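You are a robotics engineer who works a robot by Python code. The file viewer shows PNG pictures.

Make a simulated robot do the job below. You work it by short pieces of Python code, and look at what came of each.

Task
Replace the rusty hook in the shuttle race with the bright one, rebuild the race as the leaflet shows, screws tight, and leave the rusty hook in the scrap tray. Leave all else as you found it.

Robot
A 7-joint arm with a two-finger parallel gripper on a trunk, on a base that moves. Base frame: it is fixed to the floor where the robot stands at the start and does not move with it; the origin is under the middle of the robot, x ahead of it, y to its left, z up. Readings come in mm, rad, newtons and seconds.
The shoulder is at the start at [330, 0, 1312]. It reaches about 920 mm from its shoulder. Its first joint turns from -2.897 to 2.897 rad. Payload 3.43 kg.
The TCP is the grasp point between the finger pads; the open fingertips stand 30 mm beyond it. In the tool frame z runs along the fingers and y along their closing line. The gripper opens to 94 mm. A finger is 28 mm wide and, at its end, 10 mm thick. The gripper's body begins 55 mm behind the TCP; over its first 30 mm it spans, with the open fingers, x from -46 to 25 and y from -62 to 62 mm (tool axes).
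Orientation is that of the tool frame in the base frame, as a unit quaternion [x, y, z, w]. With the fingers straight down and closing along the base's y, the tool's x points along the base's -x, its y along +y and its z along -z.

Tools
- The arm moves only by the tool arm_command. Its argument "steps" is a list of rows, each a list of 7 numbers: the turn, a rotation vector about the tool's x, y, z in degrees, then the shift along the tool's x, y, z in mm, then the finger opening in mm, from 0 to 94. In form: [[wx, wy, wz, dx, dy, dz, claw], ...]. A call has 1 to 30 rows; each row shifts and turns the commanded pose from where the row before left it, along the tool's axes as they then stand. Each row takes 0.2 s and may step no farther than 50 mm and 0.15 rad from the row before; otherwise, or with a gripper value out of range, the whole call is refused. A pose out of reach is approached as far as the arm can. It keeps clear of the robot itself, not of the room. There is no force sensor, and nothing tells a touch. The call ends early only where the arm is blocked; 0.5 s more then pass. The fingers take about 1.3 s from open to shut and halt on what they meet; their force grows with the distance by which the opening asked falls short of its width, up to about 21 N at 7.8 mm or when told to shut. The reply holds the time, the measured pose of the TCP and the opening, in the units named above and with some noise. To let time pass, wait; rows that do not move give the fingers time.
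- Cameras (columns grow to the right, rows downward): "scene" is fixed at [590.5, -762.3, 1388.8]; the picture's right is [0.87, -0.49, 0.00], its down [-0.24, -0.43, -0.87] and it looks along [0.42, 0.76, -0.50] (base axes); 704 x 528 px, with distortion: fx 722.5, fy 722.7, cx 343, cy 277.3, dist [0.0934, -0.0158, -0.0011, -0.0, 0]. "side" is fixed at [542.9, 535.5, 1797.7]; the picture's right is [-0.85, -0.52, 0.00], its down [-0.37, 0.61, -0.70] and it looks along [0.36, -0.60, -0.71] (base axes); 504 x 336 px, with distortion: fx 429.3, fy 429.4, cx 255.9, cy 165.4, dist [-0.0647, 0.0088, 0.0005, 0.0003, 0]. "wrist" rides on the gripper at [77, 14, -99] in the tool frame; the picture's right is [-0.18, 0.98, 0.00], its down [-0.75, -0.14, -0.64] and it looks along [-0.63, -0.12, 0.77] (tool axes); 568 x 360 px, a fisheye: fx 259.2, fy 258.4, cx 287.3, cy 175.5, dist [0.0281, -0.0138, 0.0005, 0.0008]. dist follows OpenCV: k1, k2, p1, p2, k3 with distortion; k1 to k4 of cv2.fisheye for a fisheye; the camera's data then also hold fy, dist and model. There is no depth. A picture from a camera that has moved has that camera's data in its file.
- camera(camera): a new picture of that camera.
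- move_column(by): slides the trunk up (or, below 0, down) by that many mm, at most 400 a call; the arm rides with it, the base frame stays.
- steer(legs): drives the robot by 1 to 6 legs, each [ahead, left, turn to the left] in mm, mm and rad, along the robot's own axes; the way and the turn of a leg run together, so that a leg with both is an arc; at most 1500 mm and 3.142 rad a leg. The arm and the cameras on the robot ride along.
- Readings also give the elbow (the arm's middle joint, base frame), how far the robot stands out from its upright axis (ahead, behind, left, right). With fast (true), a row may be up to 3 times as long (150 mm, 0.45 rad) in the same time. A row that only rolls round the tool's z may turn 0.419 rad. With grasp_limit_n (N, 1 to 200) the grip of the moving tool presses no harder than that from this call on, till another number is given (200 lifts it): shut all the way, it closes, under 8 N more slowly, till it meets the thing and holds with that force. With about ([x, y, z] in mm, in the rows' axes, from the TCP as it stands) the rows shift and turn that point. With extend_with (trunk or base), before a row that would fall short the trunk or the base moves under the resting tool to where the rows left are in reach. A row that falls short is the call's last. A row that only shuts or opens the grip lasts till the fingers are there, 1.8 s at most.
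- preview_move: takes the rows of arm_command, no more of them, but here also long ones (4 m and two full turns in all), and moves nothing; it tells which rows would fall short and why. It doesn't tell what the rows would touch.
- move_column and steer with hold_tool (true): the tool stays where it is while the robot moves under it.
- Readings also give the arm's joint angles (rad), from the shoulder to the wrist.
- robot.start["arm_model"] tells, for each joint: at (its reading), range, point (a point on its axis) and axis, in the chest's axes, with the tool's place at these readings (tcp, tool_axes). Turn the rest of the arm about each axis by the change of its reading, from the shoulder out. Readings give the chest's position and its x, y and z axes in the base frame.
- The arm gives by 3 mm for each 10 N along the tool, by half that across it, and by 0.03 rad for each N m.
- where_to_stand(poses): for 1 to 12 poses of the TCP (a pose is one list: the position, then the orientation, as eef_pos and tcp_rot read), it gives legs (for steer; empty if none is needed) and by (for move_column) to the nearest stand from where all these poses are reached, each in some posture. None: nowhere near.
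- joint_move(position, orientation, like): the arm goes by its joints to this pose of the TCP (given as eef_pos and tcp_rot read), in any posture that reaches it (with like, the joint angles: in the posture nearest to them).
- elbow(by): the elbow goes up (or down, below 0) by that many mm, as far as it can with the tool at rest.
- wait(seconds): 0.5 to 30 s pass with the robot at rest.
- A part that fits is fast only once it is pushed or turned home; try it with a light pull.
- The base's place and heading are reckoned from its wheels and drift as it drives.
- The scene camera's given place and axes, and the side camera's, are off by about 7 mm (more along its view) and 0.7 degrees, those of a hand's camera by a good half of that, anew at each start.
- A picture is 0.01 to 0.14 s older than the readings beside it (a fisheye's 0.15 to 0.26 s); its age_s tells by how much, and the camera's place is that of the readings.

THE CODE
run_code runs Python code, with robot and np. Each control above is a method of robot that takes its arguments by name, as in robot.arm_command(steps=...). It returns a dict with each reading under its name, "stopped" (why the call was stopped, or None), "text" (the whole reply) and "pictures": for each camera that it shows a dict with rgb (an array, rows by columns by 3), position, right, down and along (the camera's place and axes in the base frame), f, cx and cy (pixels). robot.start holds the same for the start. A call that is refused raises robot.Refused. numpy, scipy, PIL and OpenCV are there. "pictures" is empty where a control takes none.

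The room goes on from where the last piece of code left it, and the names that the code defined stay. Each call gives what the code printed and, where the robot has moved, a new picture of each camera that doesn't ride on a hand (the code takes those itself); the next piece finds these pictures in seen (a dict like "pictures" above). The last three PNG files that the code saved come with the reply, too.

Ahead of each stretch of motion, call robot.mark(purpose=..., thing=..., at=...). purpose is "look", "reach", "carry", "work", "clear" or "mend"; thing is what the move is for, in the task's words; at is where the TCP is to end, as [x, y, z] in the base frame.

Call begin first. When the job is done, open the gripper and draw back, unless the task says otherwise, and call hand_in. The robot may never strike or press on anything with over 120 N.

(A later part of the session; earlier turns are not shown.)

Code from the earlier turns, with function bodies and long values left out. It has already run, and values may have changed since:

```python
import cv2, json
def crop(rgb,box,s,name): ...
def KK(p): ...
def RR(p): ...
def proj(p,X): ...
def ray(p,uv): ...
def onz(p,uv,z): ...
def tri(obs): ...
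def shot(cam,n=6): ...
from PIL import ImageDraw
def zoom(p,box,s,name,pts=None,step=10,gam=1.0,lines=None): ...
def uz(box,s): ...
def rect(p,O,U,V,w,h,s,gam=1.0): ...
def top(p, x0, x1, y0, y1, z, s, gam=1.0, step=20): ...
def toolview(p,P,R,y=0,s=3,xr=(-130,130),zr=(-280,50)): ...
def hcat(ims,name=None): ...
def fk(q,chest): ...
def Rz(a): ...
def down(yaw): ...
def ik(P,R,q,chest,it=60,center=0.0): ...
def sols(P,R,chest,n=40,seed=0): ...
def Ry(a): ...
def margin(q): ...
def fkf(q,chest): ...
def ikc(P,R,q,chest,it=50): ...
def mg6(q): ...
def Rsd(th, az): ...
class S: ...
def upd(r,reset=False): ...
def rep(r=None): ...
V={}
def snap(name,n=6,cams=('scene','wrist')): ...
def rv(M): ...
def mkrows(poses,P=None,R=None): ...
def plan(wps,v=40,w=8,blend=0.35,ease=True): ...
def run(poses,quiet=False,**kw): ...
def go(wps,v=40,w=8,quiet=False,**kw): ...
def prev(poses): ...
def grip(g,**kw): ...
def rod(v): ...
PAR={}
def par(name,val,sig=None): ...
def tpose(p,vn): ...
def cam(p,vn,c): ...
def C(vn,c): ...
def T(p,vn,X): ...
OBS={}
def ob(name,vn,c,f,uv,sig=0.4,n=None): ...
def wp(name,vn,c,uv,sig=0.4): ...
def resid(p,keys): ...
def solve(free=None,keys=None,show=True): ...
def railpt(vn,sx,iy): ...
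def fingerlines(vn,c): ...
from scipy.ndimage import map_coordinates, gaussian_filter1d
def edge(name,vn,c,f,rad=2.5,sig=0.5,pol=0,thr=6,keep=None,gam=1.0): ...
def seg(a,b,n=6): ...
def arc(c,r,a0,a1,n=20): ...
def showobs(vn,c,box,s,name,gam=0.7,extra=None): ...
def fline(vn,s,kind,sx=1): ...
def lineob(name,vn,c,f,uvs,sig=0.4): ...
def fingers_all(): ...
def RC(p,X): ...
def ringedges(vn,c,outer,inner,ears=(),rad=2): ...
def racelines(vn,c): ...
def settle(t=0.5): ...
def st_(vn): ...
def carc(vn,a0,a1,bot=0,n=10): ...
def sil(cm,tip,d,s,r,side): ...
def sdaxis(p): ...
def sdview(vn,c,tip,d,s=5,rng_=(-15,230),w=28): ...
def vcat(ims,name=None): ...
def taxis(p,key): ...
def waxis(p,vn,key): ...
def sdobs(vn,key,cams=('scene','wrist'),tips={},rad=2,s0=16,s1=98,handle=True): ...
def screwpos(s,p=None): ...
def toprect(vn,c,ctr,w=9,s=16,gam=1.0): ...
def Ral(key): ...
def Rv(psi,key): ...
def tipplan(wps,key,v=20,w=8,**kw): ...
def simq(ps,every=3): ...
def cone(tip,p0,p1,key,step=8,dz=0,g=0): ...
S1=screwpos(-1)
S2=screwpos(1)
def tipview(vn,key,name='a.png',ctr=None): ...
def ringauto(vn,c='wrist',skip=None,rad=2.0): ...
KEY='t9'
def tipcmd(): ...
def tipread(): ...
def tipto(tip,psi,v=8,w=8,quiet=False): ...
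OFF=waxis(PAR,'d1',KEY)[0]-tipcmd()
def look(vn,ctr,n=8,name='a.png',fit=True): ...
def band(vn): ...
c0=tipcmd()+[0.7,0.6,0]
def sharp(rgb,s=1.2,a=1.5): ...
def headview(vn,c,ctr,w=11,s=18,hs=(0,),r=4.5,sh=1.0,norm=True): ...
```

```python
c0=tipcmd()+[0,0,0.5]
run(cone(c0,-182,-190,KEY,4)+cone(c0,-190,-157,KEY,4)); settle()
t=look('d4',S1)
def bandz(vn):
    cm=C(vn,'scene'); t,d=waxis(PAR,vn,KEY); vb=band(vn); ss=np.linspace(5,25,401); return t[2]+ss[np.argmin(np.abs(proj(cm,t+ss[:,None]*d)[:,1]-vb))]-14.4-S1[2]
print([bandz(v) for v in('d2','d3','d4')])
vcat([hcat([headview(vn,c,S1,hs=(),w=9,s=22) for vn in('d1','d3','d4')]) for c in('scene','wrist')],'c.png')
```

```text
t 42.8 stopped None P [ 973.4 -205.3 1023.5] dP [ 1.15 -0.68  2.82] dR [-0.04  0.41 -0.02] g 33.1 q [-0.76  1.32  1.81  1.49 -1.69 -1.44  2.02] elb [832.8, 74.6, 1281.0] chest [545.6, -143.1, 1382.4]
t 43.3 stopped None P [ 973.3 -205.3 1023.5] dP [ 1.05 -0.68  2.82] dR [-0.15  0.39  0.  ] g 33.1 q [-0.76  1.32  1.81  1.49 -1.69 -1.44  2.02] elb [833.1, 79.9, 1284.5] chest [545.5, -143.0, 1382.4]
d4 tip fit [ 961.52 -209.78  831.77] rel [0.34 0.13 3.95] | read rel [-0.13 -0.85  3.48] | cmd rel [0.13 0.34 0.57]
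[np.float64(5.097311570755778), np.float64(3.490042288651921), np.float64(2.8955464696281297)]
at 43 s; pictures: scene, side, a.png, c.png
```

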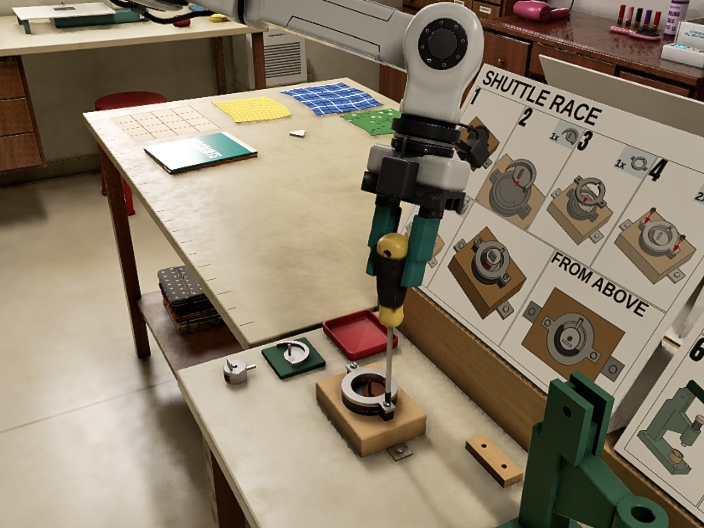

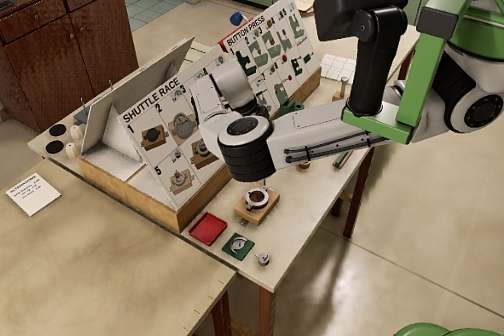

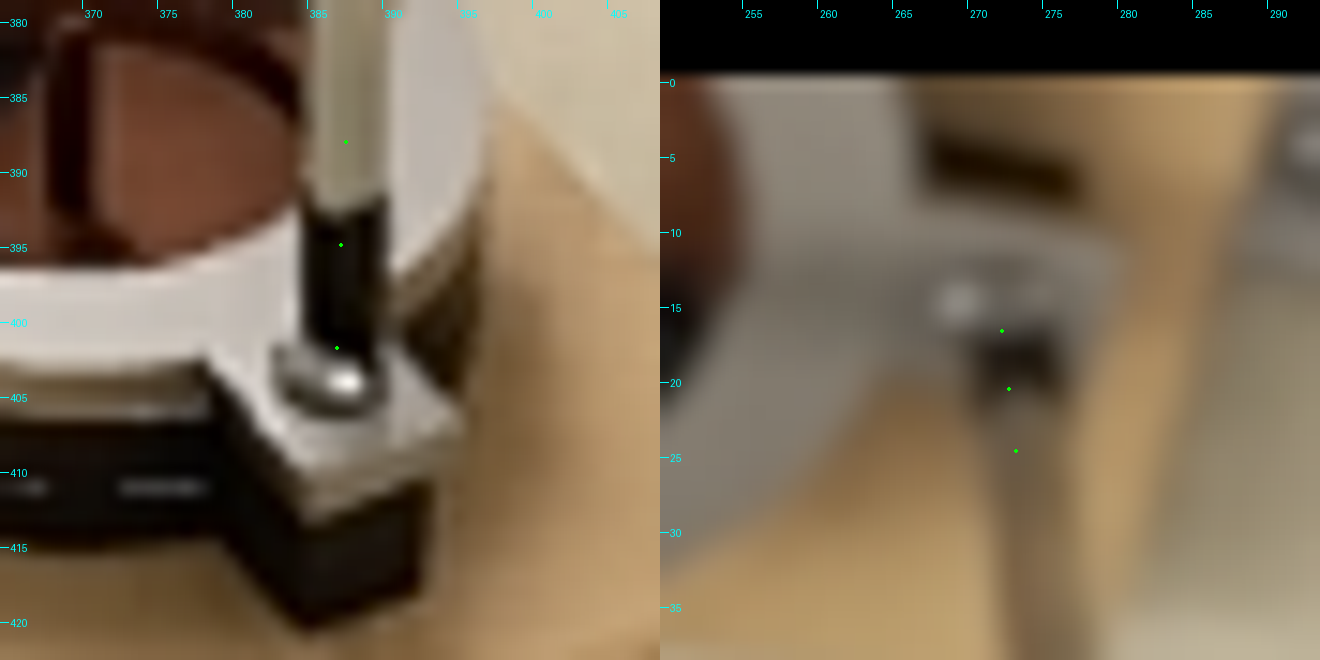

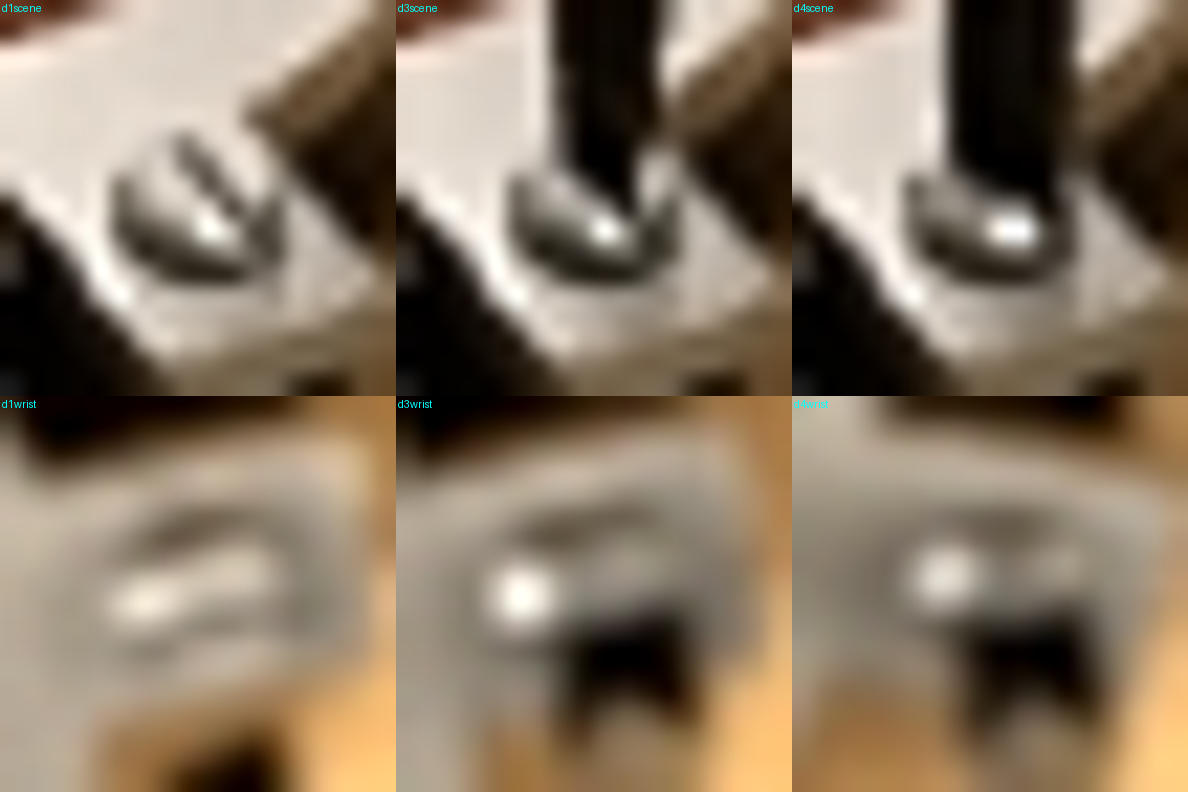

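```python
run(cone(c0,-157,-80,KEY,7)); settle()
t=look('d5',S1)
print([bandz(v) for v in('d2','d3','d4','d5')])
vcat([hcat([headview(vn,c,S1,hs=(),w=9,s=22) for vn in('d1','d4','d5')]) for c in('scene','wrist')],'c.png')
```

```text
t 45.9 stopped None P [ 958.6 -197.4 1024.2] dP [-0.35  0.4   3.52] dR [-0.22  0.03 -0.12] g 32.7 q [-1.04  1.29  1.83  1.85 -1.39 -1.09  0.57] elb [757.3, 142.7, 1268.7] chest [545.4, -143.0, 1381.9]
t 46.4 stopped None P [ 958.6 -197.3 1024.2] dP [-0.35  0.5   3.52] dR [-0.22  0.03 -0.12] g 32.7 q [-1.04  1.29  1.83  1.85 -1.39 -1.09  0.57] elb [757.3, 142.7, 1268.7] chest [545.5, -143.0, 1381.9]
d5 tip fit [ 961.67 -209.97  830.55] rel [ 0.49 -0.06  2.73] | read rel [-0.33  0.11  4.13] | cmd rel [0.13 0.34 0.57]
[np.float64(5.097311570755778), np.float64(3.490042288651921), np.float64(2.8955464696281297), np.float64(4.428225573401619)]
at 46 s; pictures: scene, side, a.png, c.png
```

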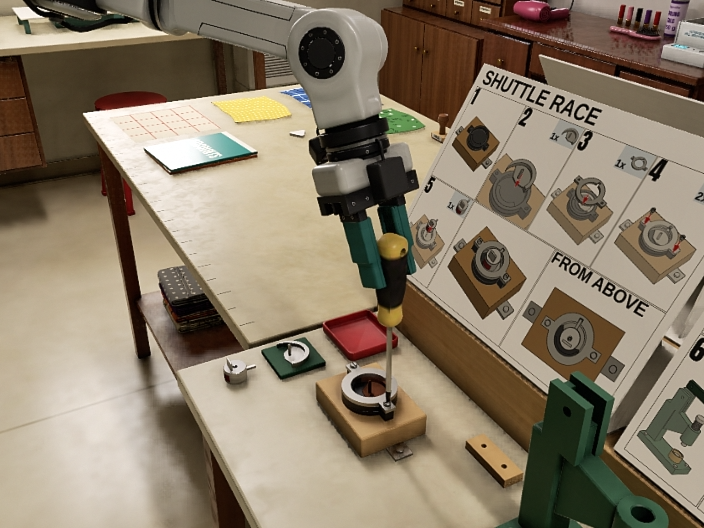

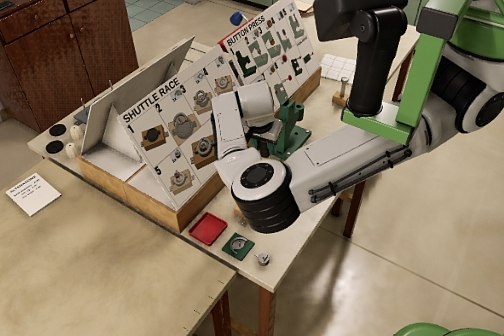

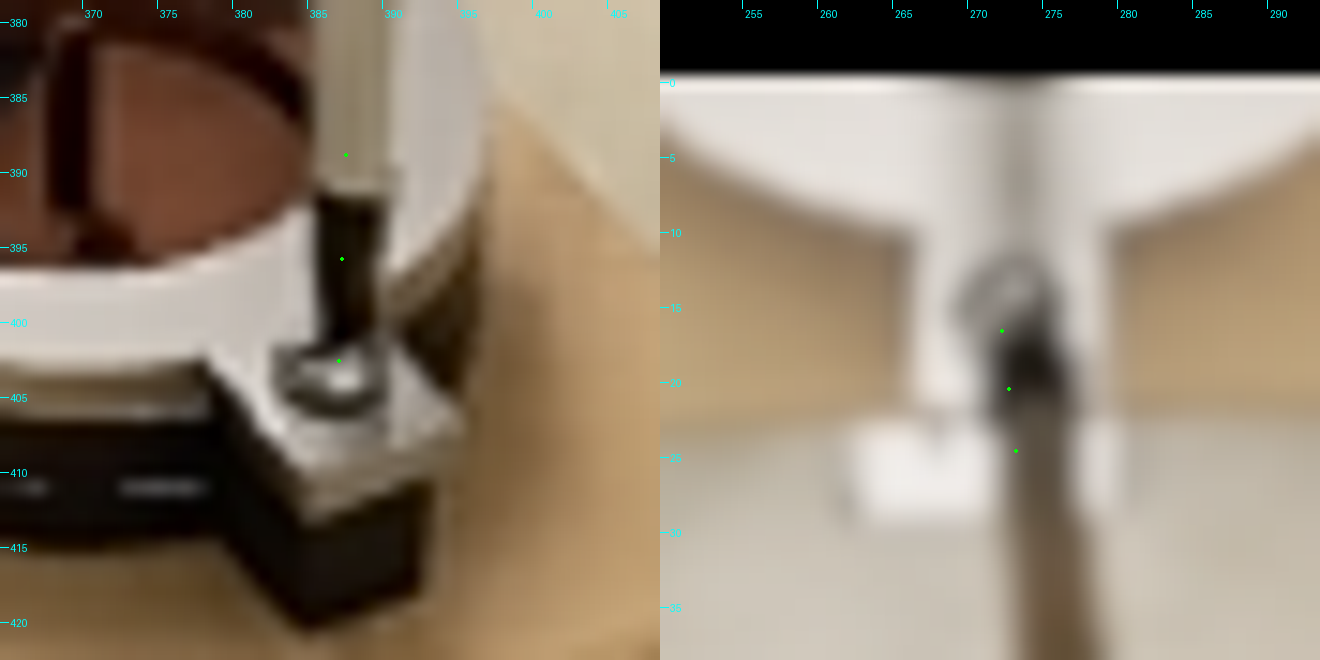

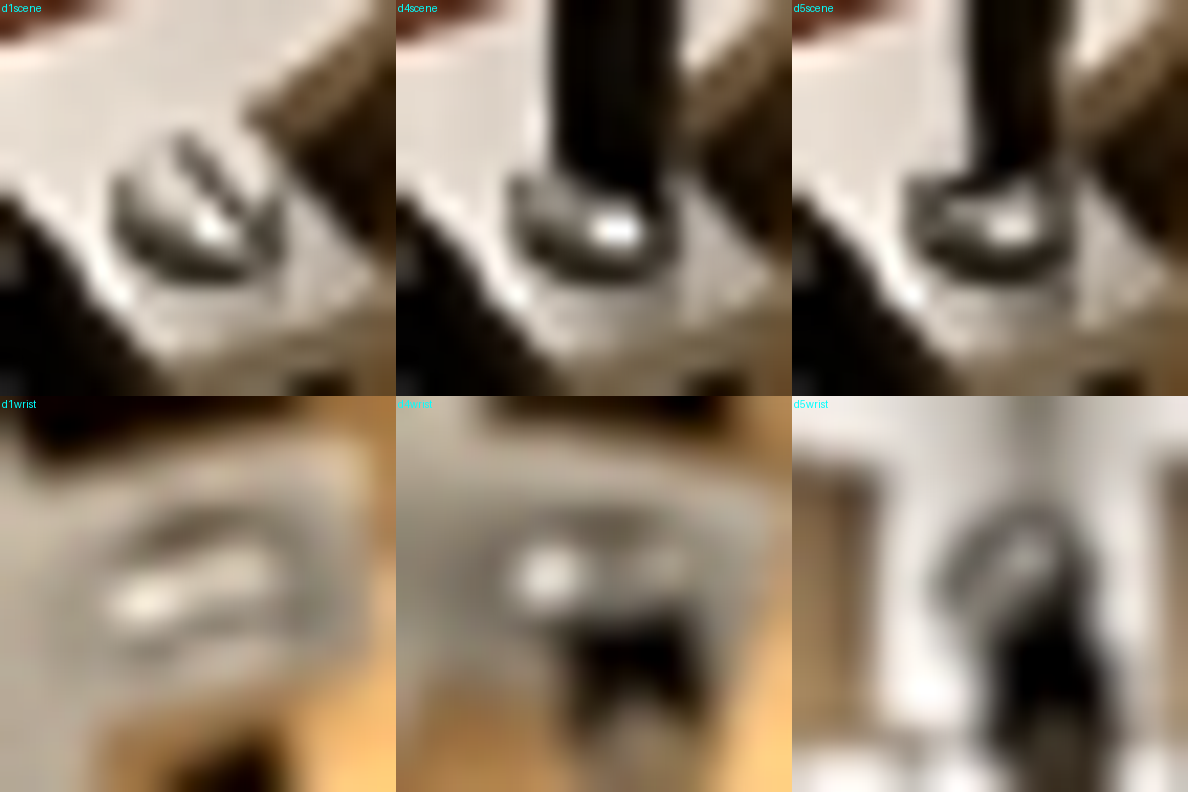

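```python
hcat([zoom(V[vn]['wrist'],(225,0,345,215),4,None,gam=0.55,step=20) for vn in('d3','d4','d5')],'a.png')
hcat([zoom(V[vn]['scene'],(345,200,435,420),4.5,None,gam=0.55,step=20) for vn in('d3','d4','d5')],'b.png')
hcat([toprect('d5',c,S1+[0,0,4.2]) for c in('scene','wrist')]+[toprect('d4',c,S1+[0,0,4]) for c in('scene','wrist')],'c.png')
```

```text
at 46 s; pictures: a.png, b.png, c.png
```

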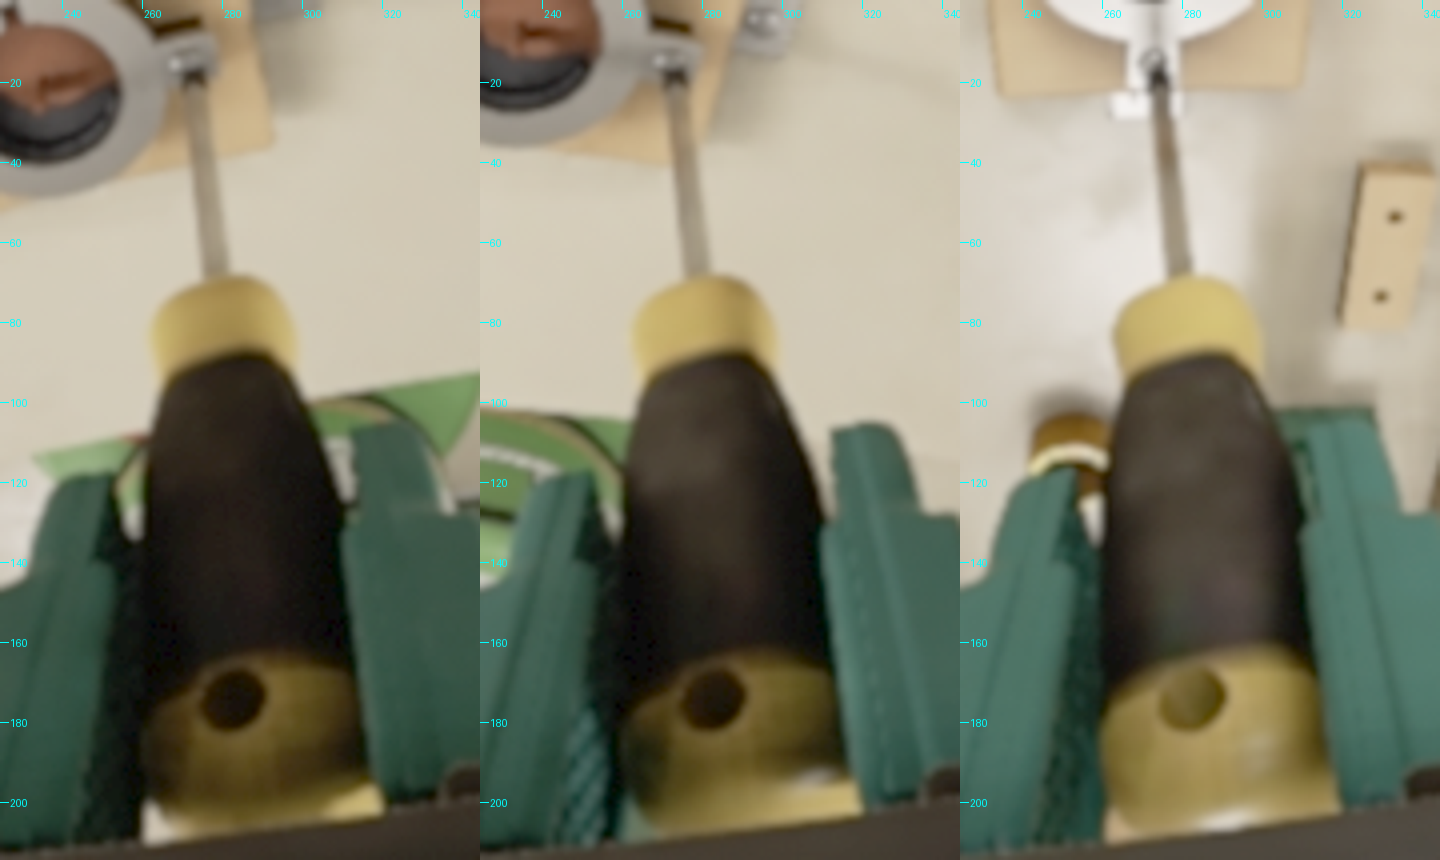

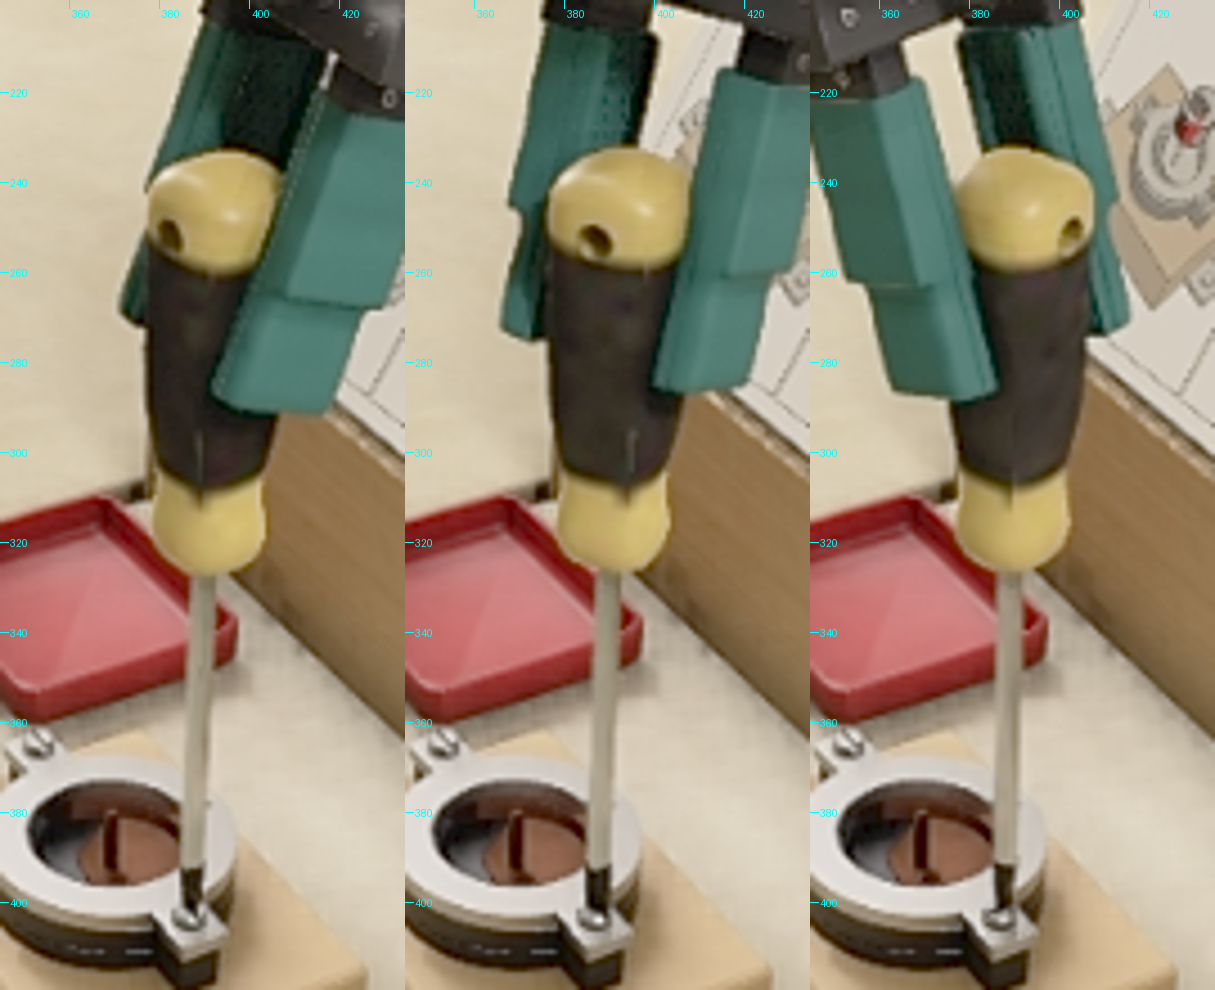

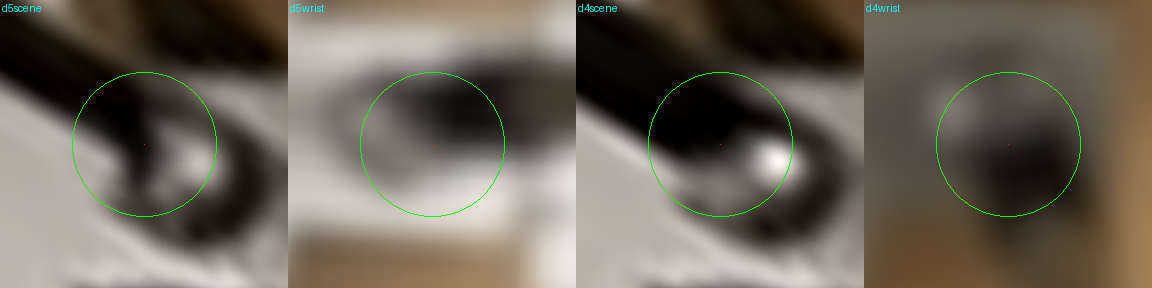

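```python
def look(vn,ctr,n=8,name='a.png',new=True,sig=1.5):
    """pictures, then fit the hand's pose and the screwdriver's place in the hand"""
    global KEY
    if new: snap(vn,n)
    par('e_'+vn,np.zeros(6),[.7,.7,.7,.003,.003,.003])
    key='t_'+vn; par(key,PAR[KEY].copy(),[sig*.6,sig,.4,sig/200,sig/200]); KEY=key
    for k in [k for k in OBS if k[1]==vn]: del OBS[k]
    for it in range(3):
        sdobs(vn,KEY,cams=('scene',),rad=2.5 if it==0 else 1.5,s0=22); sdobs(vn,KEY,cams=('wrist',),rad=2.5 if it==0 else 1.5,s0=30,s1=92)
        tipuv=proj(C(vn,'wrist'),waxis(PAR,vn,KEY)[0])[0]
        ringauto(vn,skip=lambda uv:(np.abs(uv[:,0]-tipuv[0]-0.1*(uv[:,1]-tipuv[1]))<6)&(uv[:,1]>tipuv[1]-3),rad=2.5 if it==0 else 1.5)
        # yellow/black border of the handle fixes the pitch in the hand
        if 'hb' in PAR: hbobs(vn)
        solve(['e_'+vn,KEY],[k for k in OBS if k[1]==vn],show=False)
    t,d=waxis(PAR,vn,KEY); print(vn,'in hand',PAR[KEY][:3],np.degrees(PAR[KEY][3:]),'| tip rel',t-ctr,'| read',tipread()-ctr,'| cmd',tipcmd()-ctr)
    tipview(vn,KEY,name,ctr+[0,0,5]); return t
def ringpts(p,vn,key,s,r,a0=-35,a1=35,n=7):
    t,d=taxis(p,key); ex=np.array([1.,0,0])-d*d[0]; ex/=np.linalg.norm(ex); ey=np.cross(d,ex); a=np.radians(np.linspace(a0,a1,n))
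    return T(p,vn,t-s*d+r*(np.cos(a)[:,None]*ex+np.sin(a)[:,None]*ey))
def hbobs(vn,key=None,rad=2.5):
    key=key or KEY
    edge('hb0',vn,'wrist',lambda p:ringpts(p,vn,key,p['hb'][0],11.5),rad,0.7); edge('hb1',vn,'wrist',lambda p:ringpts(p,vn,key,p['hb'][1],9.5),rad,0.7)
par('hb',[133,109])
for it in range(3):
    for vn in('d1','d2','s9'): hbobs(vn,'t9',4 if it==0 else 2)
    solve(['hb'],show=False)
print(PAR['hb']); showobs('d1','wrist',(245,0,315,110),6,'b.png')
KEY='t9'
t=look('d5',S1,new=False)
for lo in(-230,-245,-260): print(lo,robot.preview_move(steps=mkrows(cone(c0,-80,lo,KEY,15)))['text'][:150])
for hi in(110,120,130): print(hi,robot.preview_move(steps=mkrows(cone(c0,-80,hi,KEY,15)))['text'][:150])
```

```text
[134.11 110.88]
d5 in hand [ 56.    -3.74 184.07] [20.44 -1.41] | tip rel [1.14 0.54 4.02] | read [ 1.05 -0.05  4.39] | cmd [1.52 0.19 0.82]
-230 every row is in reach
-245 would fall short: row 11 (row 11: joint 7 at its end (1 is at the shoulder); short by 3.0 mm and 0.244 rad; another posture of the arm reaches the las
-260 would fall short: row 11, 12 (row 11: joint 7 at its end (1 is at the shoulder); short by 3.0 mm and 0.244 rad; another posture of the arm reaches the
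110 every row is in reach
120 every row is in reach
130 would fall short: row 14 (row 14: joint 6, 7 at its end (1 is at the shoulder); short by 1.0 mm and 0.175 rad; another posture of the arm reaches the
at 46 s; pictures: scene, side, b.png, a.png
```

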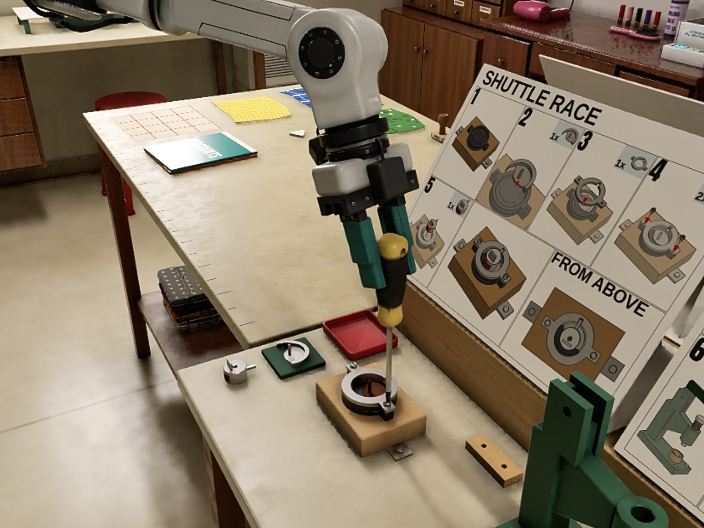

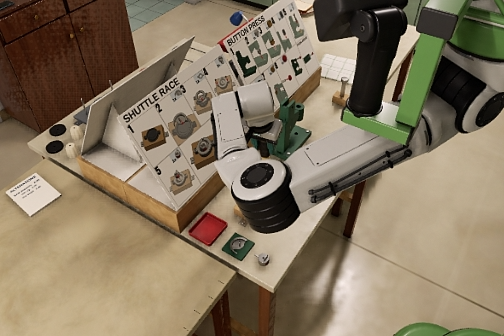

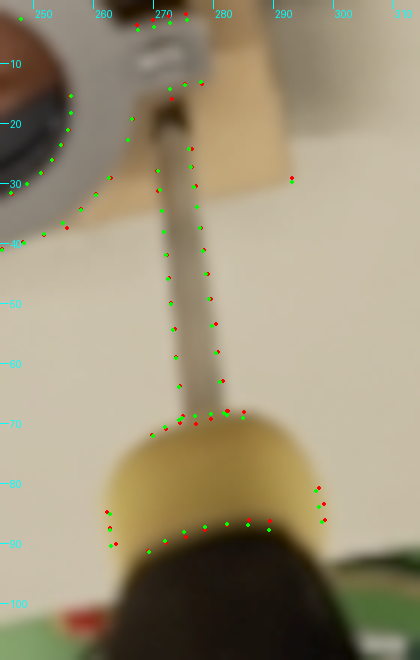

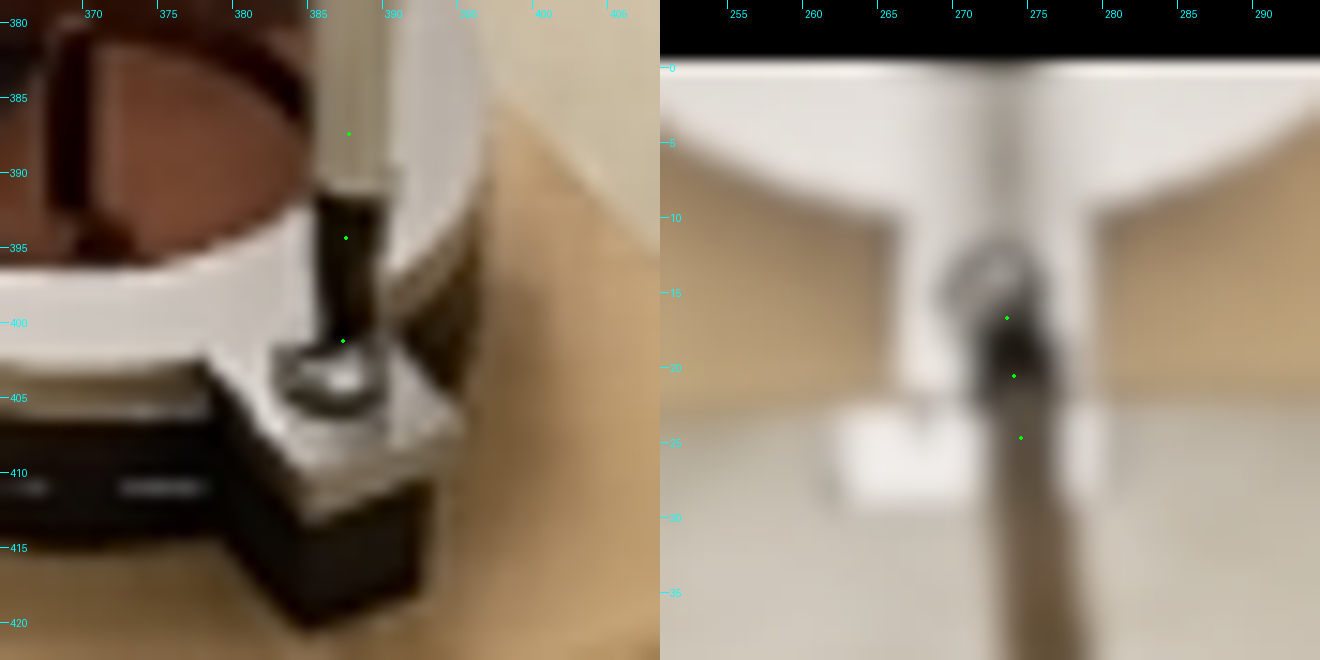

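```python
def cone2(tip1,p0,p1,step=7.5):
    """turn about the blade from p0 to p1, blending from the present commanded pose to the blade at tip1"""
    n=int(np.ceil(abs(p1-p0)/step)); t=PAR[KEY][:3]; tip0=tipcmd(); dR=rv(S.Rc@Rv(p0,KEY).T); out=[]
    for i in range(1,n+1):
        s=i/n; b=min(1,i/min(n,5)); R=rod(dR*(1-b))@Rv(p0+(p1-p0)*s,KEY); tp=tip0+(np.array(tip1)-tip0)*np.array([b,b,s]); out.append((tp-R@t,R,0))
    return out
run(cone2(S1+[0.1,0.1,1.5],-80,15)); settle()
t=look('d6',S1)
print([bandz(v) for v in('d6',)])
vcat([hcat([headview(vn,c,S1,hs=(),w=9,s=22) for vn in('d1','d5','d6')]) for c in('scene','wrist')],'c.png')
```

```text
t 49.5 stopped None P [ 949.2 -212.8 1023.1] dP [-0.95  1.06  1.7 ] dR [-0.04 -0.09 -0.07] g 32.6 q [-0.89  1.02  1.62  2.08 -0.69 -1.75 -1.34] elb [774.2, 77.0, 1183.4] chest [544.3, -144.7, 1381.4]
t 50.0 stopped None P [ 949.2 -213.  1023.1] dP [-0.95  0.86  1.7 ] dR [-0.04 -0.09 -0.07] g 32.6 q [-0.89  1.02  1.62  2.08 -0.69 -1.75 -1.34] elb [774.2, 75.1, 1184.6] chest [544.3, -144.9, 1381.3]
d6 in hand [ 54.74  -3.44 184.23] [20.02 -1.23] | tip rel [0.18 1.16 3.58] | read [0.56 1.42 3.52] | cmd [1.21 0.71 1.8 ]
[np.float64(3.982890986855409)]
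at 50 s; pictures: scene, side, a.png, c.png
```

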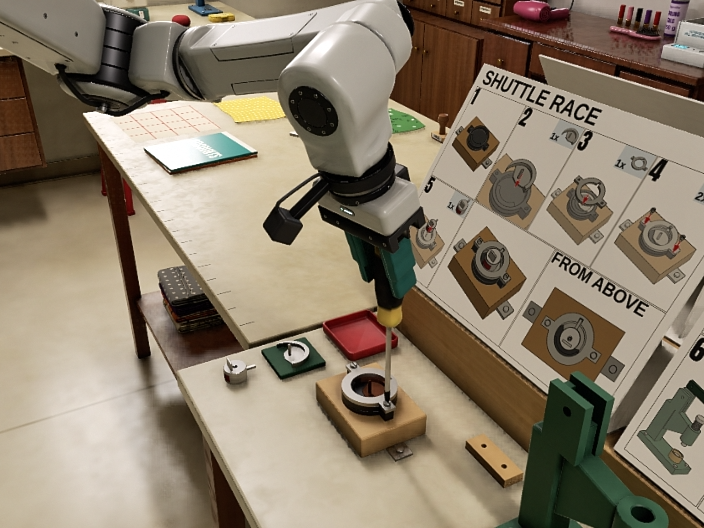

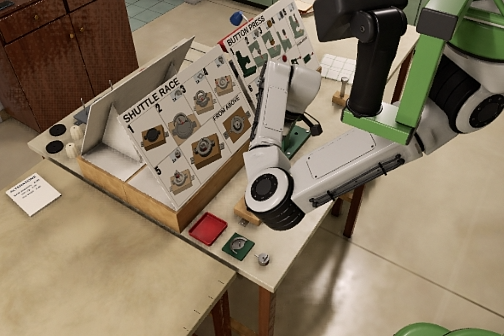

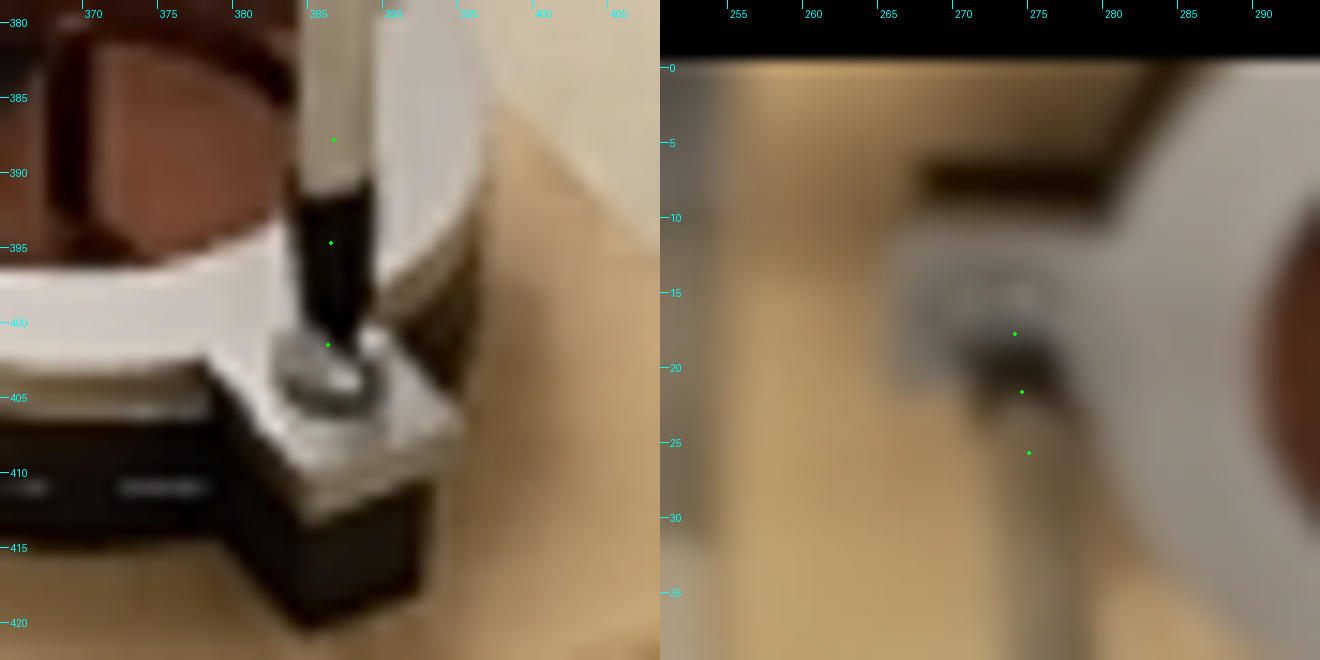

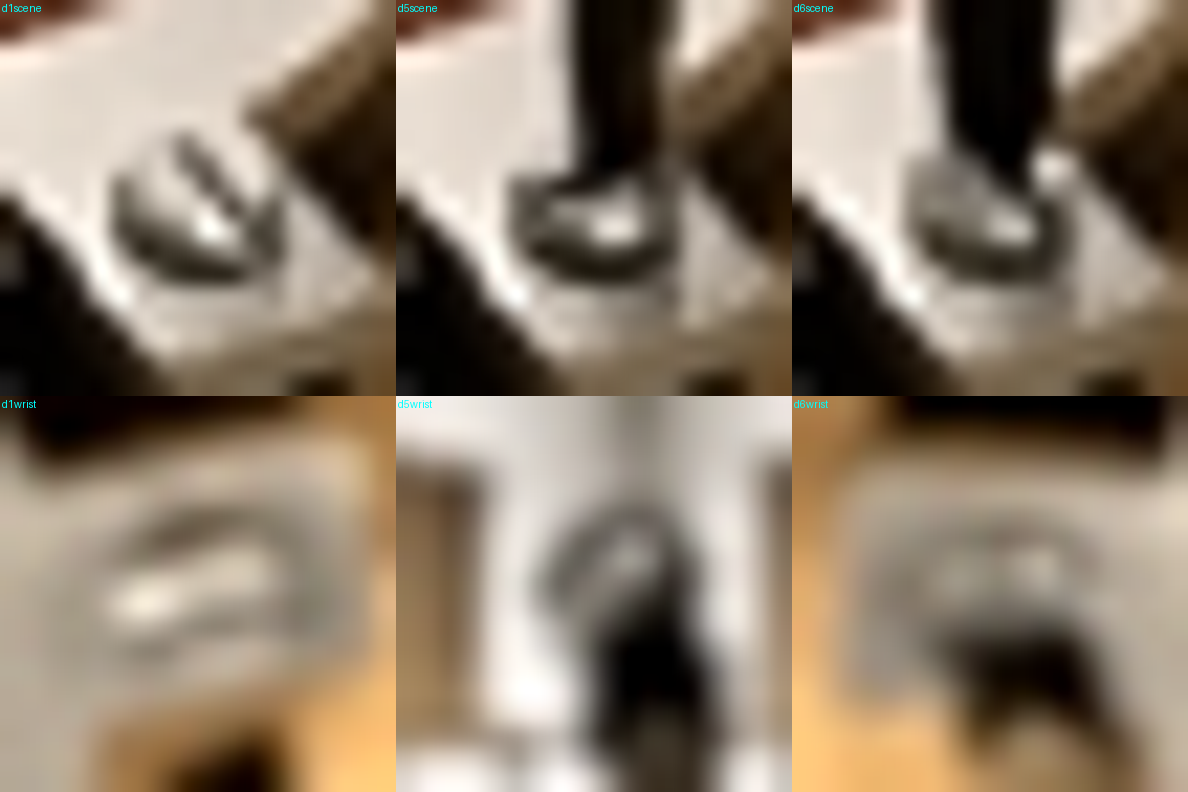

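```python
run(cone2(S1+[0.0,0.1,1.3],15,112)); settle()
t=look('d7',S1)
print([bandz(v) for v in('d7',)])
vcat([hcat([headview(vn,c,S1,hs=(),w=9,s=22) for vn in('d1','d6','d7')]) for c in('scene','wrist')],'c.png')
```

```text
t 52.9 stopped None P [ 965.8 -219.6 1025.7] dP [-0.4   0.73  4.71] dR [-0.28 -0.1  -0.24] g 32.6 q [-0.59  1.16  1.58  1.61 -1.12 -1.92 -2.96] elb [848.4, 12.3, 1234.0] chest [545.4, -143.3, 1383.4]
t 53.4 stopped None P [ 965.8 -219.5 1025.7] dP [-0.4   0.83  4.71] dR [-0.26 -0.11 -0.15] g 32.6 q [-0.59  1.16  1.58  1.61 -1.11 -1.92 -2.96] elb [848.4, 12.3, 1234.0] chest [545.3, -143.4, 1383.4]
d7 in hand [ 54.59  -3.33 184.42] [19.83 -1.16] | tip rel [-0.7 -0.   4.4] | read [-0.19  0.2   5.83] | cmd [-0.18  0.24  1.18]
[np.float64(4.853368778694289)]
at 53 s; pictures: scene, side, a.png, c.png
```

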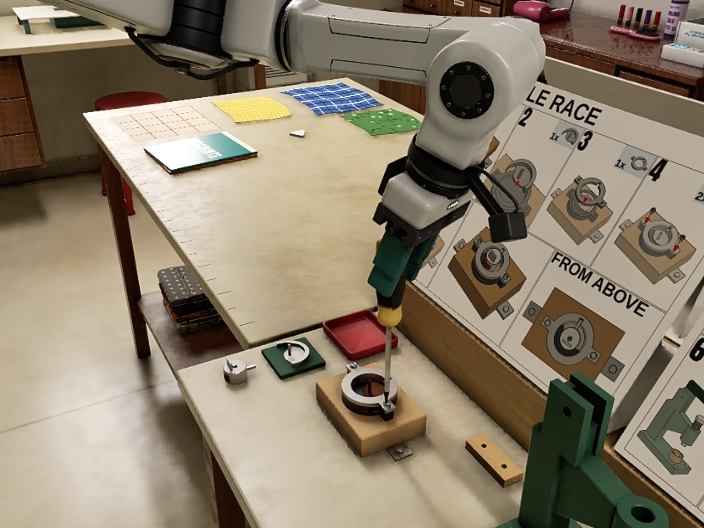

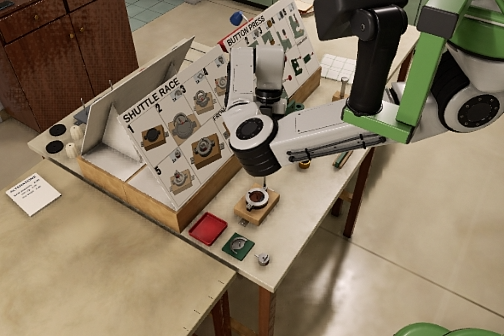

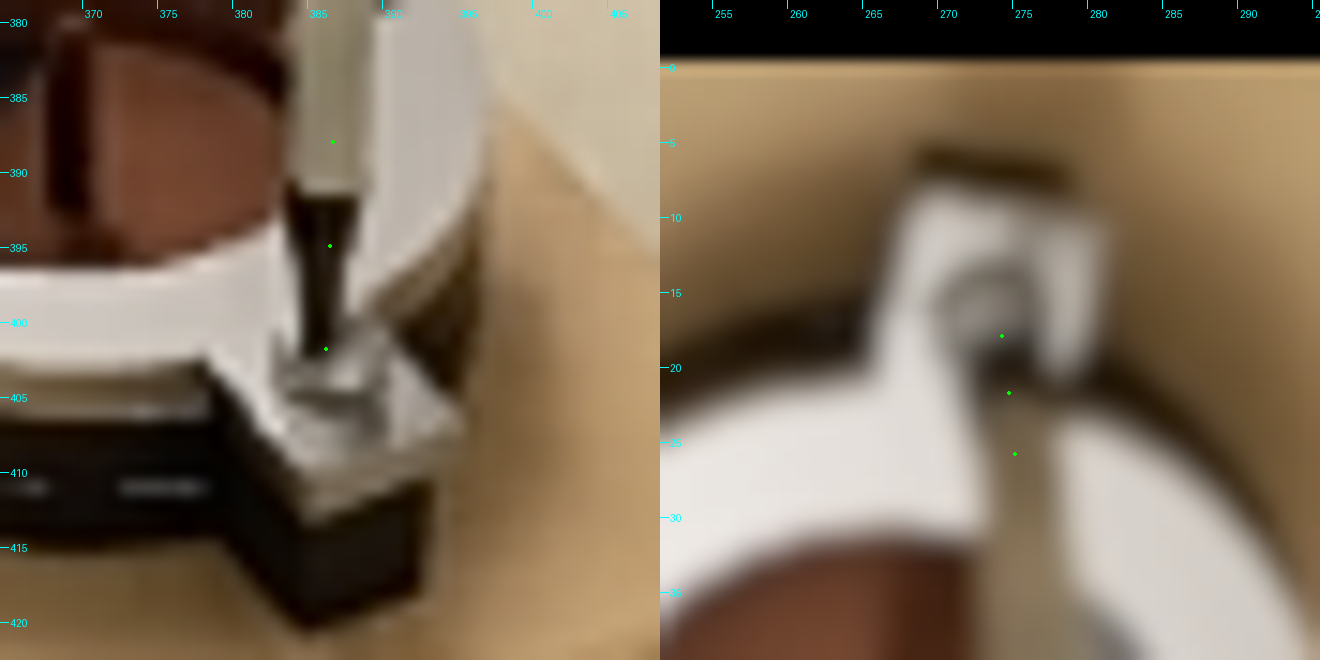

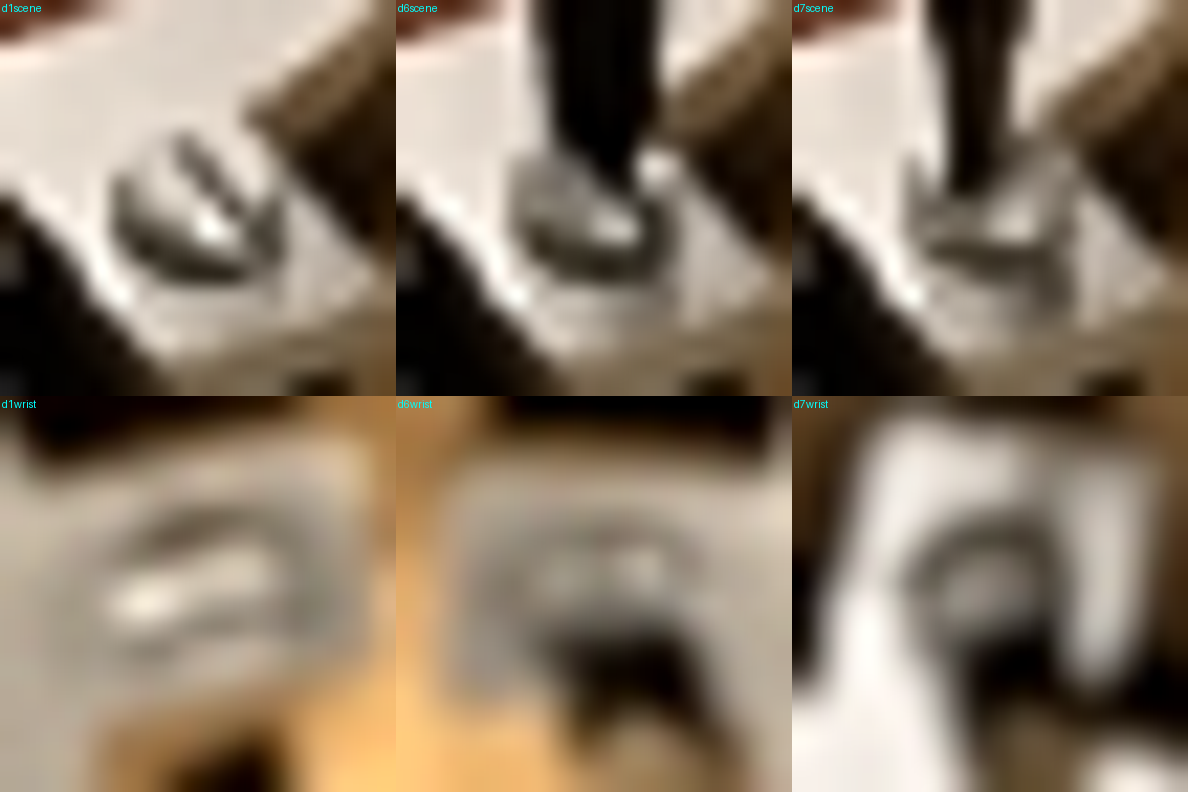

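```python
robot.mark(purpose='carry',thing='screwdriver, to the far screw',at=(S2+[0,0,6]-Rv(-182,KEY)@PAR[KEY][:3]).round().tolist())
def swing(tip1,p0,p1,top,step=8.2):
    """lift the blade straight out, turn the hand on the way, and come down to tip1"""
    t=PAR[KEY][:3]; tip0=tipcmd(); tip1=np.array(tip1,float); dR=rv(S.Rc@Rv(p0,KEY).T); out=[]
    for z in (tip0[2]+3,tip0[2]+7.5): out.append((np.r_[tip0[:2],z]-S.Rc@t,S.Rc,0))
    n=max(8,int(np.ceil(abs(p1-p0)/step))); zs=out[-1][0][2]+(S.Rc@t)[2]
    for i in range(1,n+1):
        s=i/n; b=min(1,i/4); R=rod(dR*(1-b))@Rv(p0+(p1-p0)*s,KEY); u=np.clip((i-1)/(n-3),0,1); u=u*u*(3-2*u)
        z=min(zs+(top-zs)*min(1,i/2),tip1[2]+3+(top-tip1[2]-3)*min(1,(n-i)/2)); out.append((np.r_[tip0[:2]+(tip1-tip0)[:2]*u,z]-R@t,R,0))
    out.append((tip1-R@t,R,0)); return out
ps=swing(S2+[0,0,6.5],112,-182,S2[2]+16); prev(ps)
run(ps); settle()
t=look('d8',S2)
vcat([hcat([headview(vn,'scene',s,hs=hs,w=9,s=22) for vn,s,hs in(('s0',S1,()),('d8',S1,()),('d8',S1,(1.2,5.2)))]),hcat([headview('d8',c,S2,hs=(),w=9,s=22) for c in('scene','wrist')]+[toprect('d8','scene',S1+[0,0,5.2])])],'c.png')
```

```text
every row is in reach
t 61.9 stopped None P [ 972.6 -129.2 1024.8] dP [-2.25 -1.38 -1.55] dR [ 0.28 -0.15  0.09] g 32.6 q [-0.81  1.46  1.94  1.49 -1.72 -1.46  2.51] elb [827.2, 96.1, 1327.6] chest [545.2, -143.9, 1381.6]
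t 62.4 stopped None P [ 972.6 -129.3 1025.1] dP [-2.25 -1.48 -1.25] dR [ 0.18 -0.15  0.22] g 32.6 q [-0.81  1.46  1.94  1.49 -1.72 -1.46  2.51] elb [823.1, 96.2, 1327.8] chest [545.1, -144.0, 1381.6]
d8 in hand [ 54.78  -2.83 184.45] [19.77 -1.05] | tip rel [-1.17 -0.6   4.92] | read [-1.6  -1.41  5.13] | cmd [ 0.15 -0.5   6.41]
at 62 s; pictures: scene, side, a.png, c.png
```

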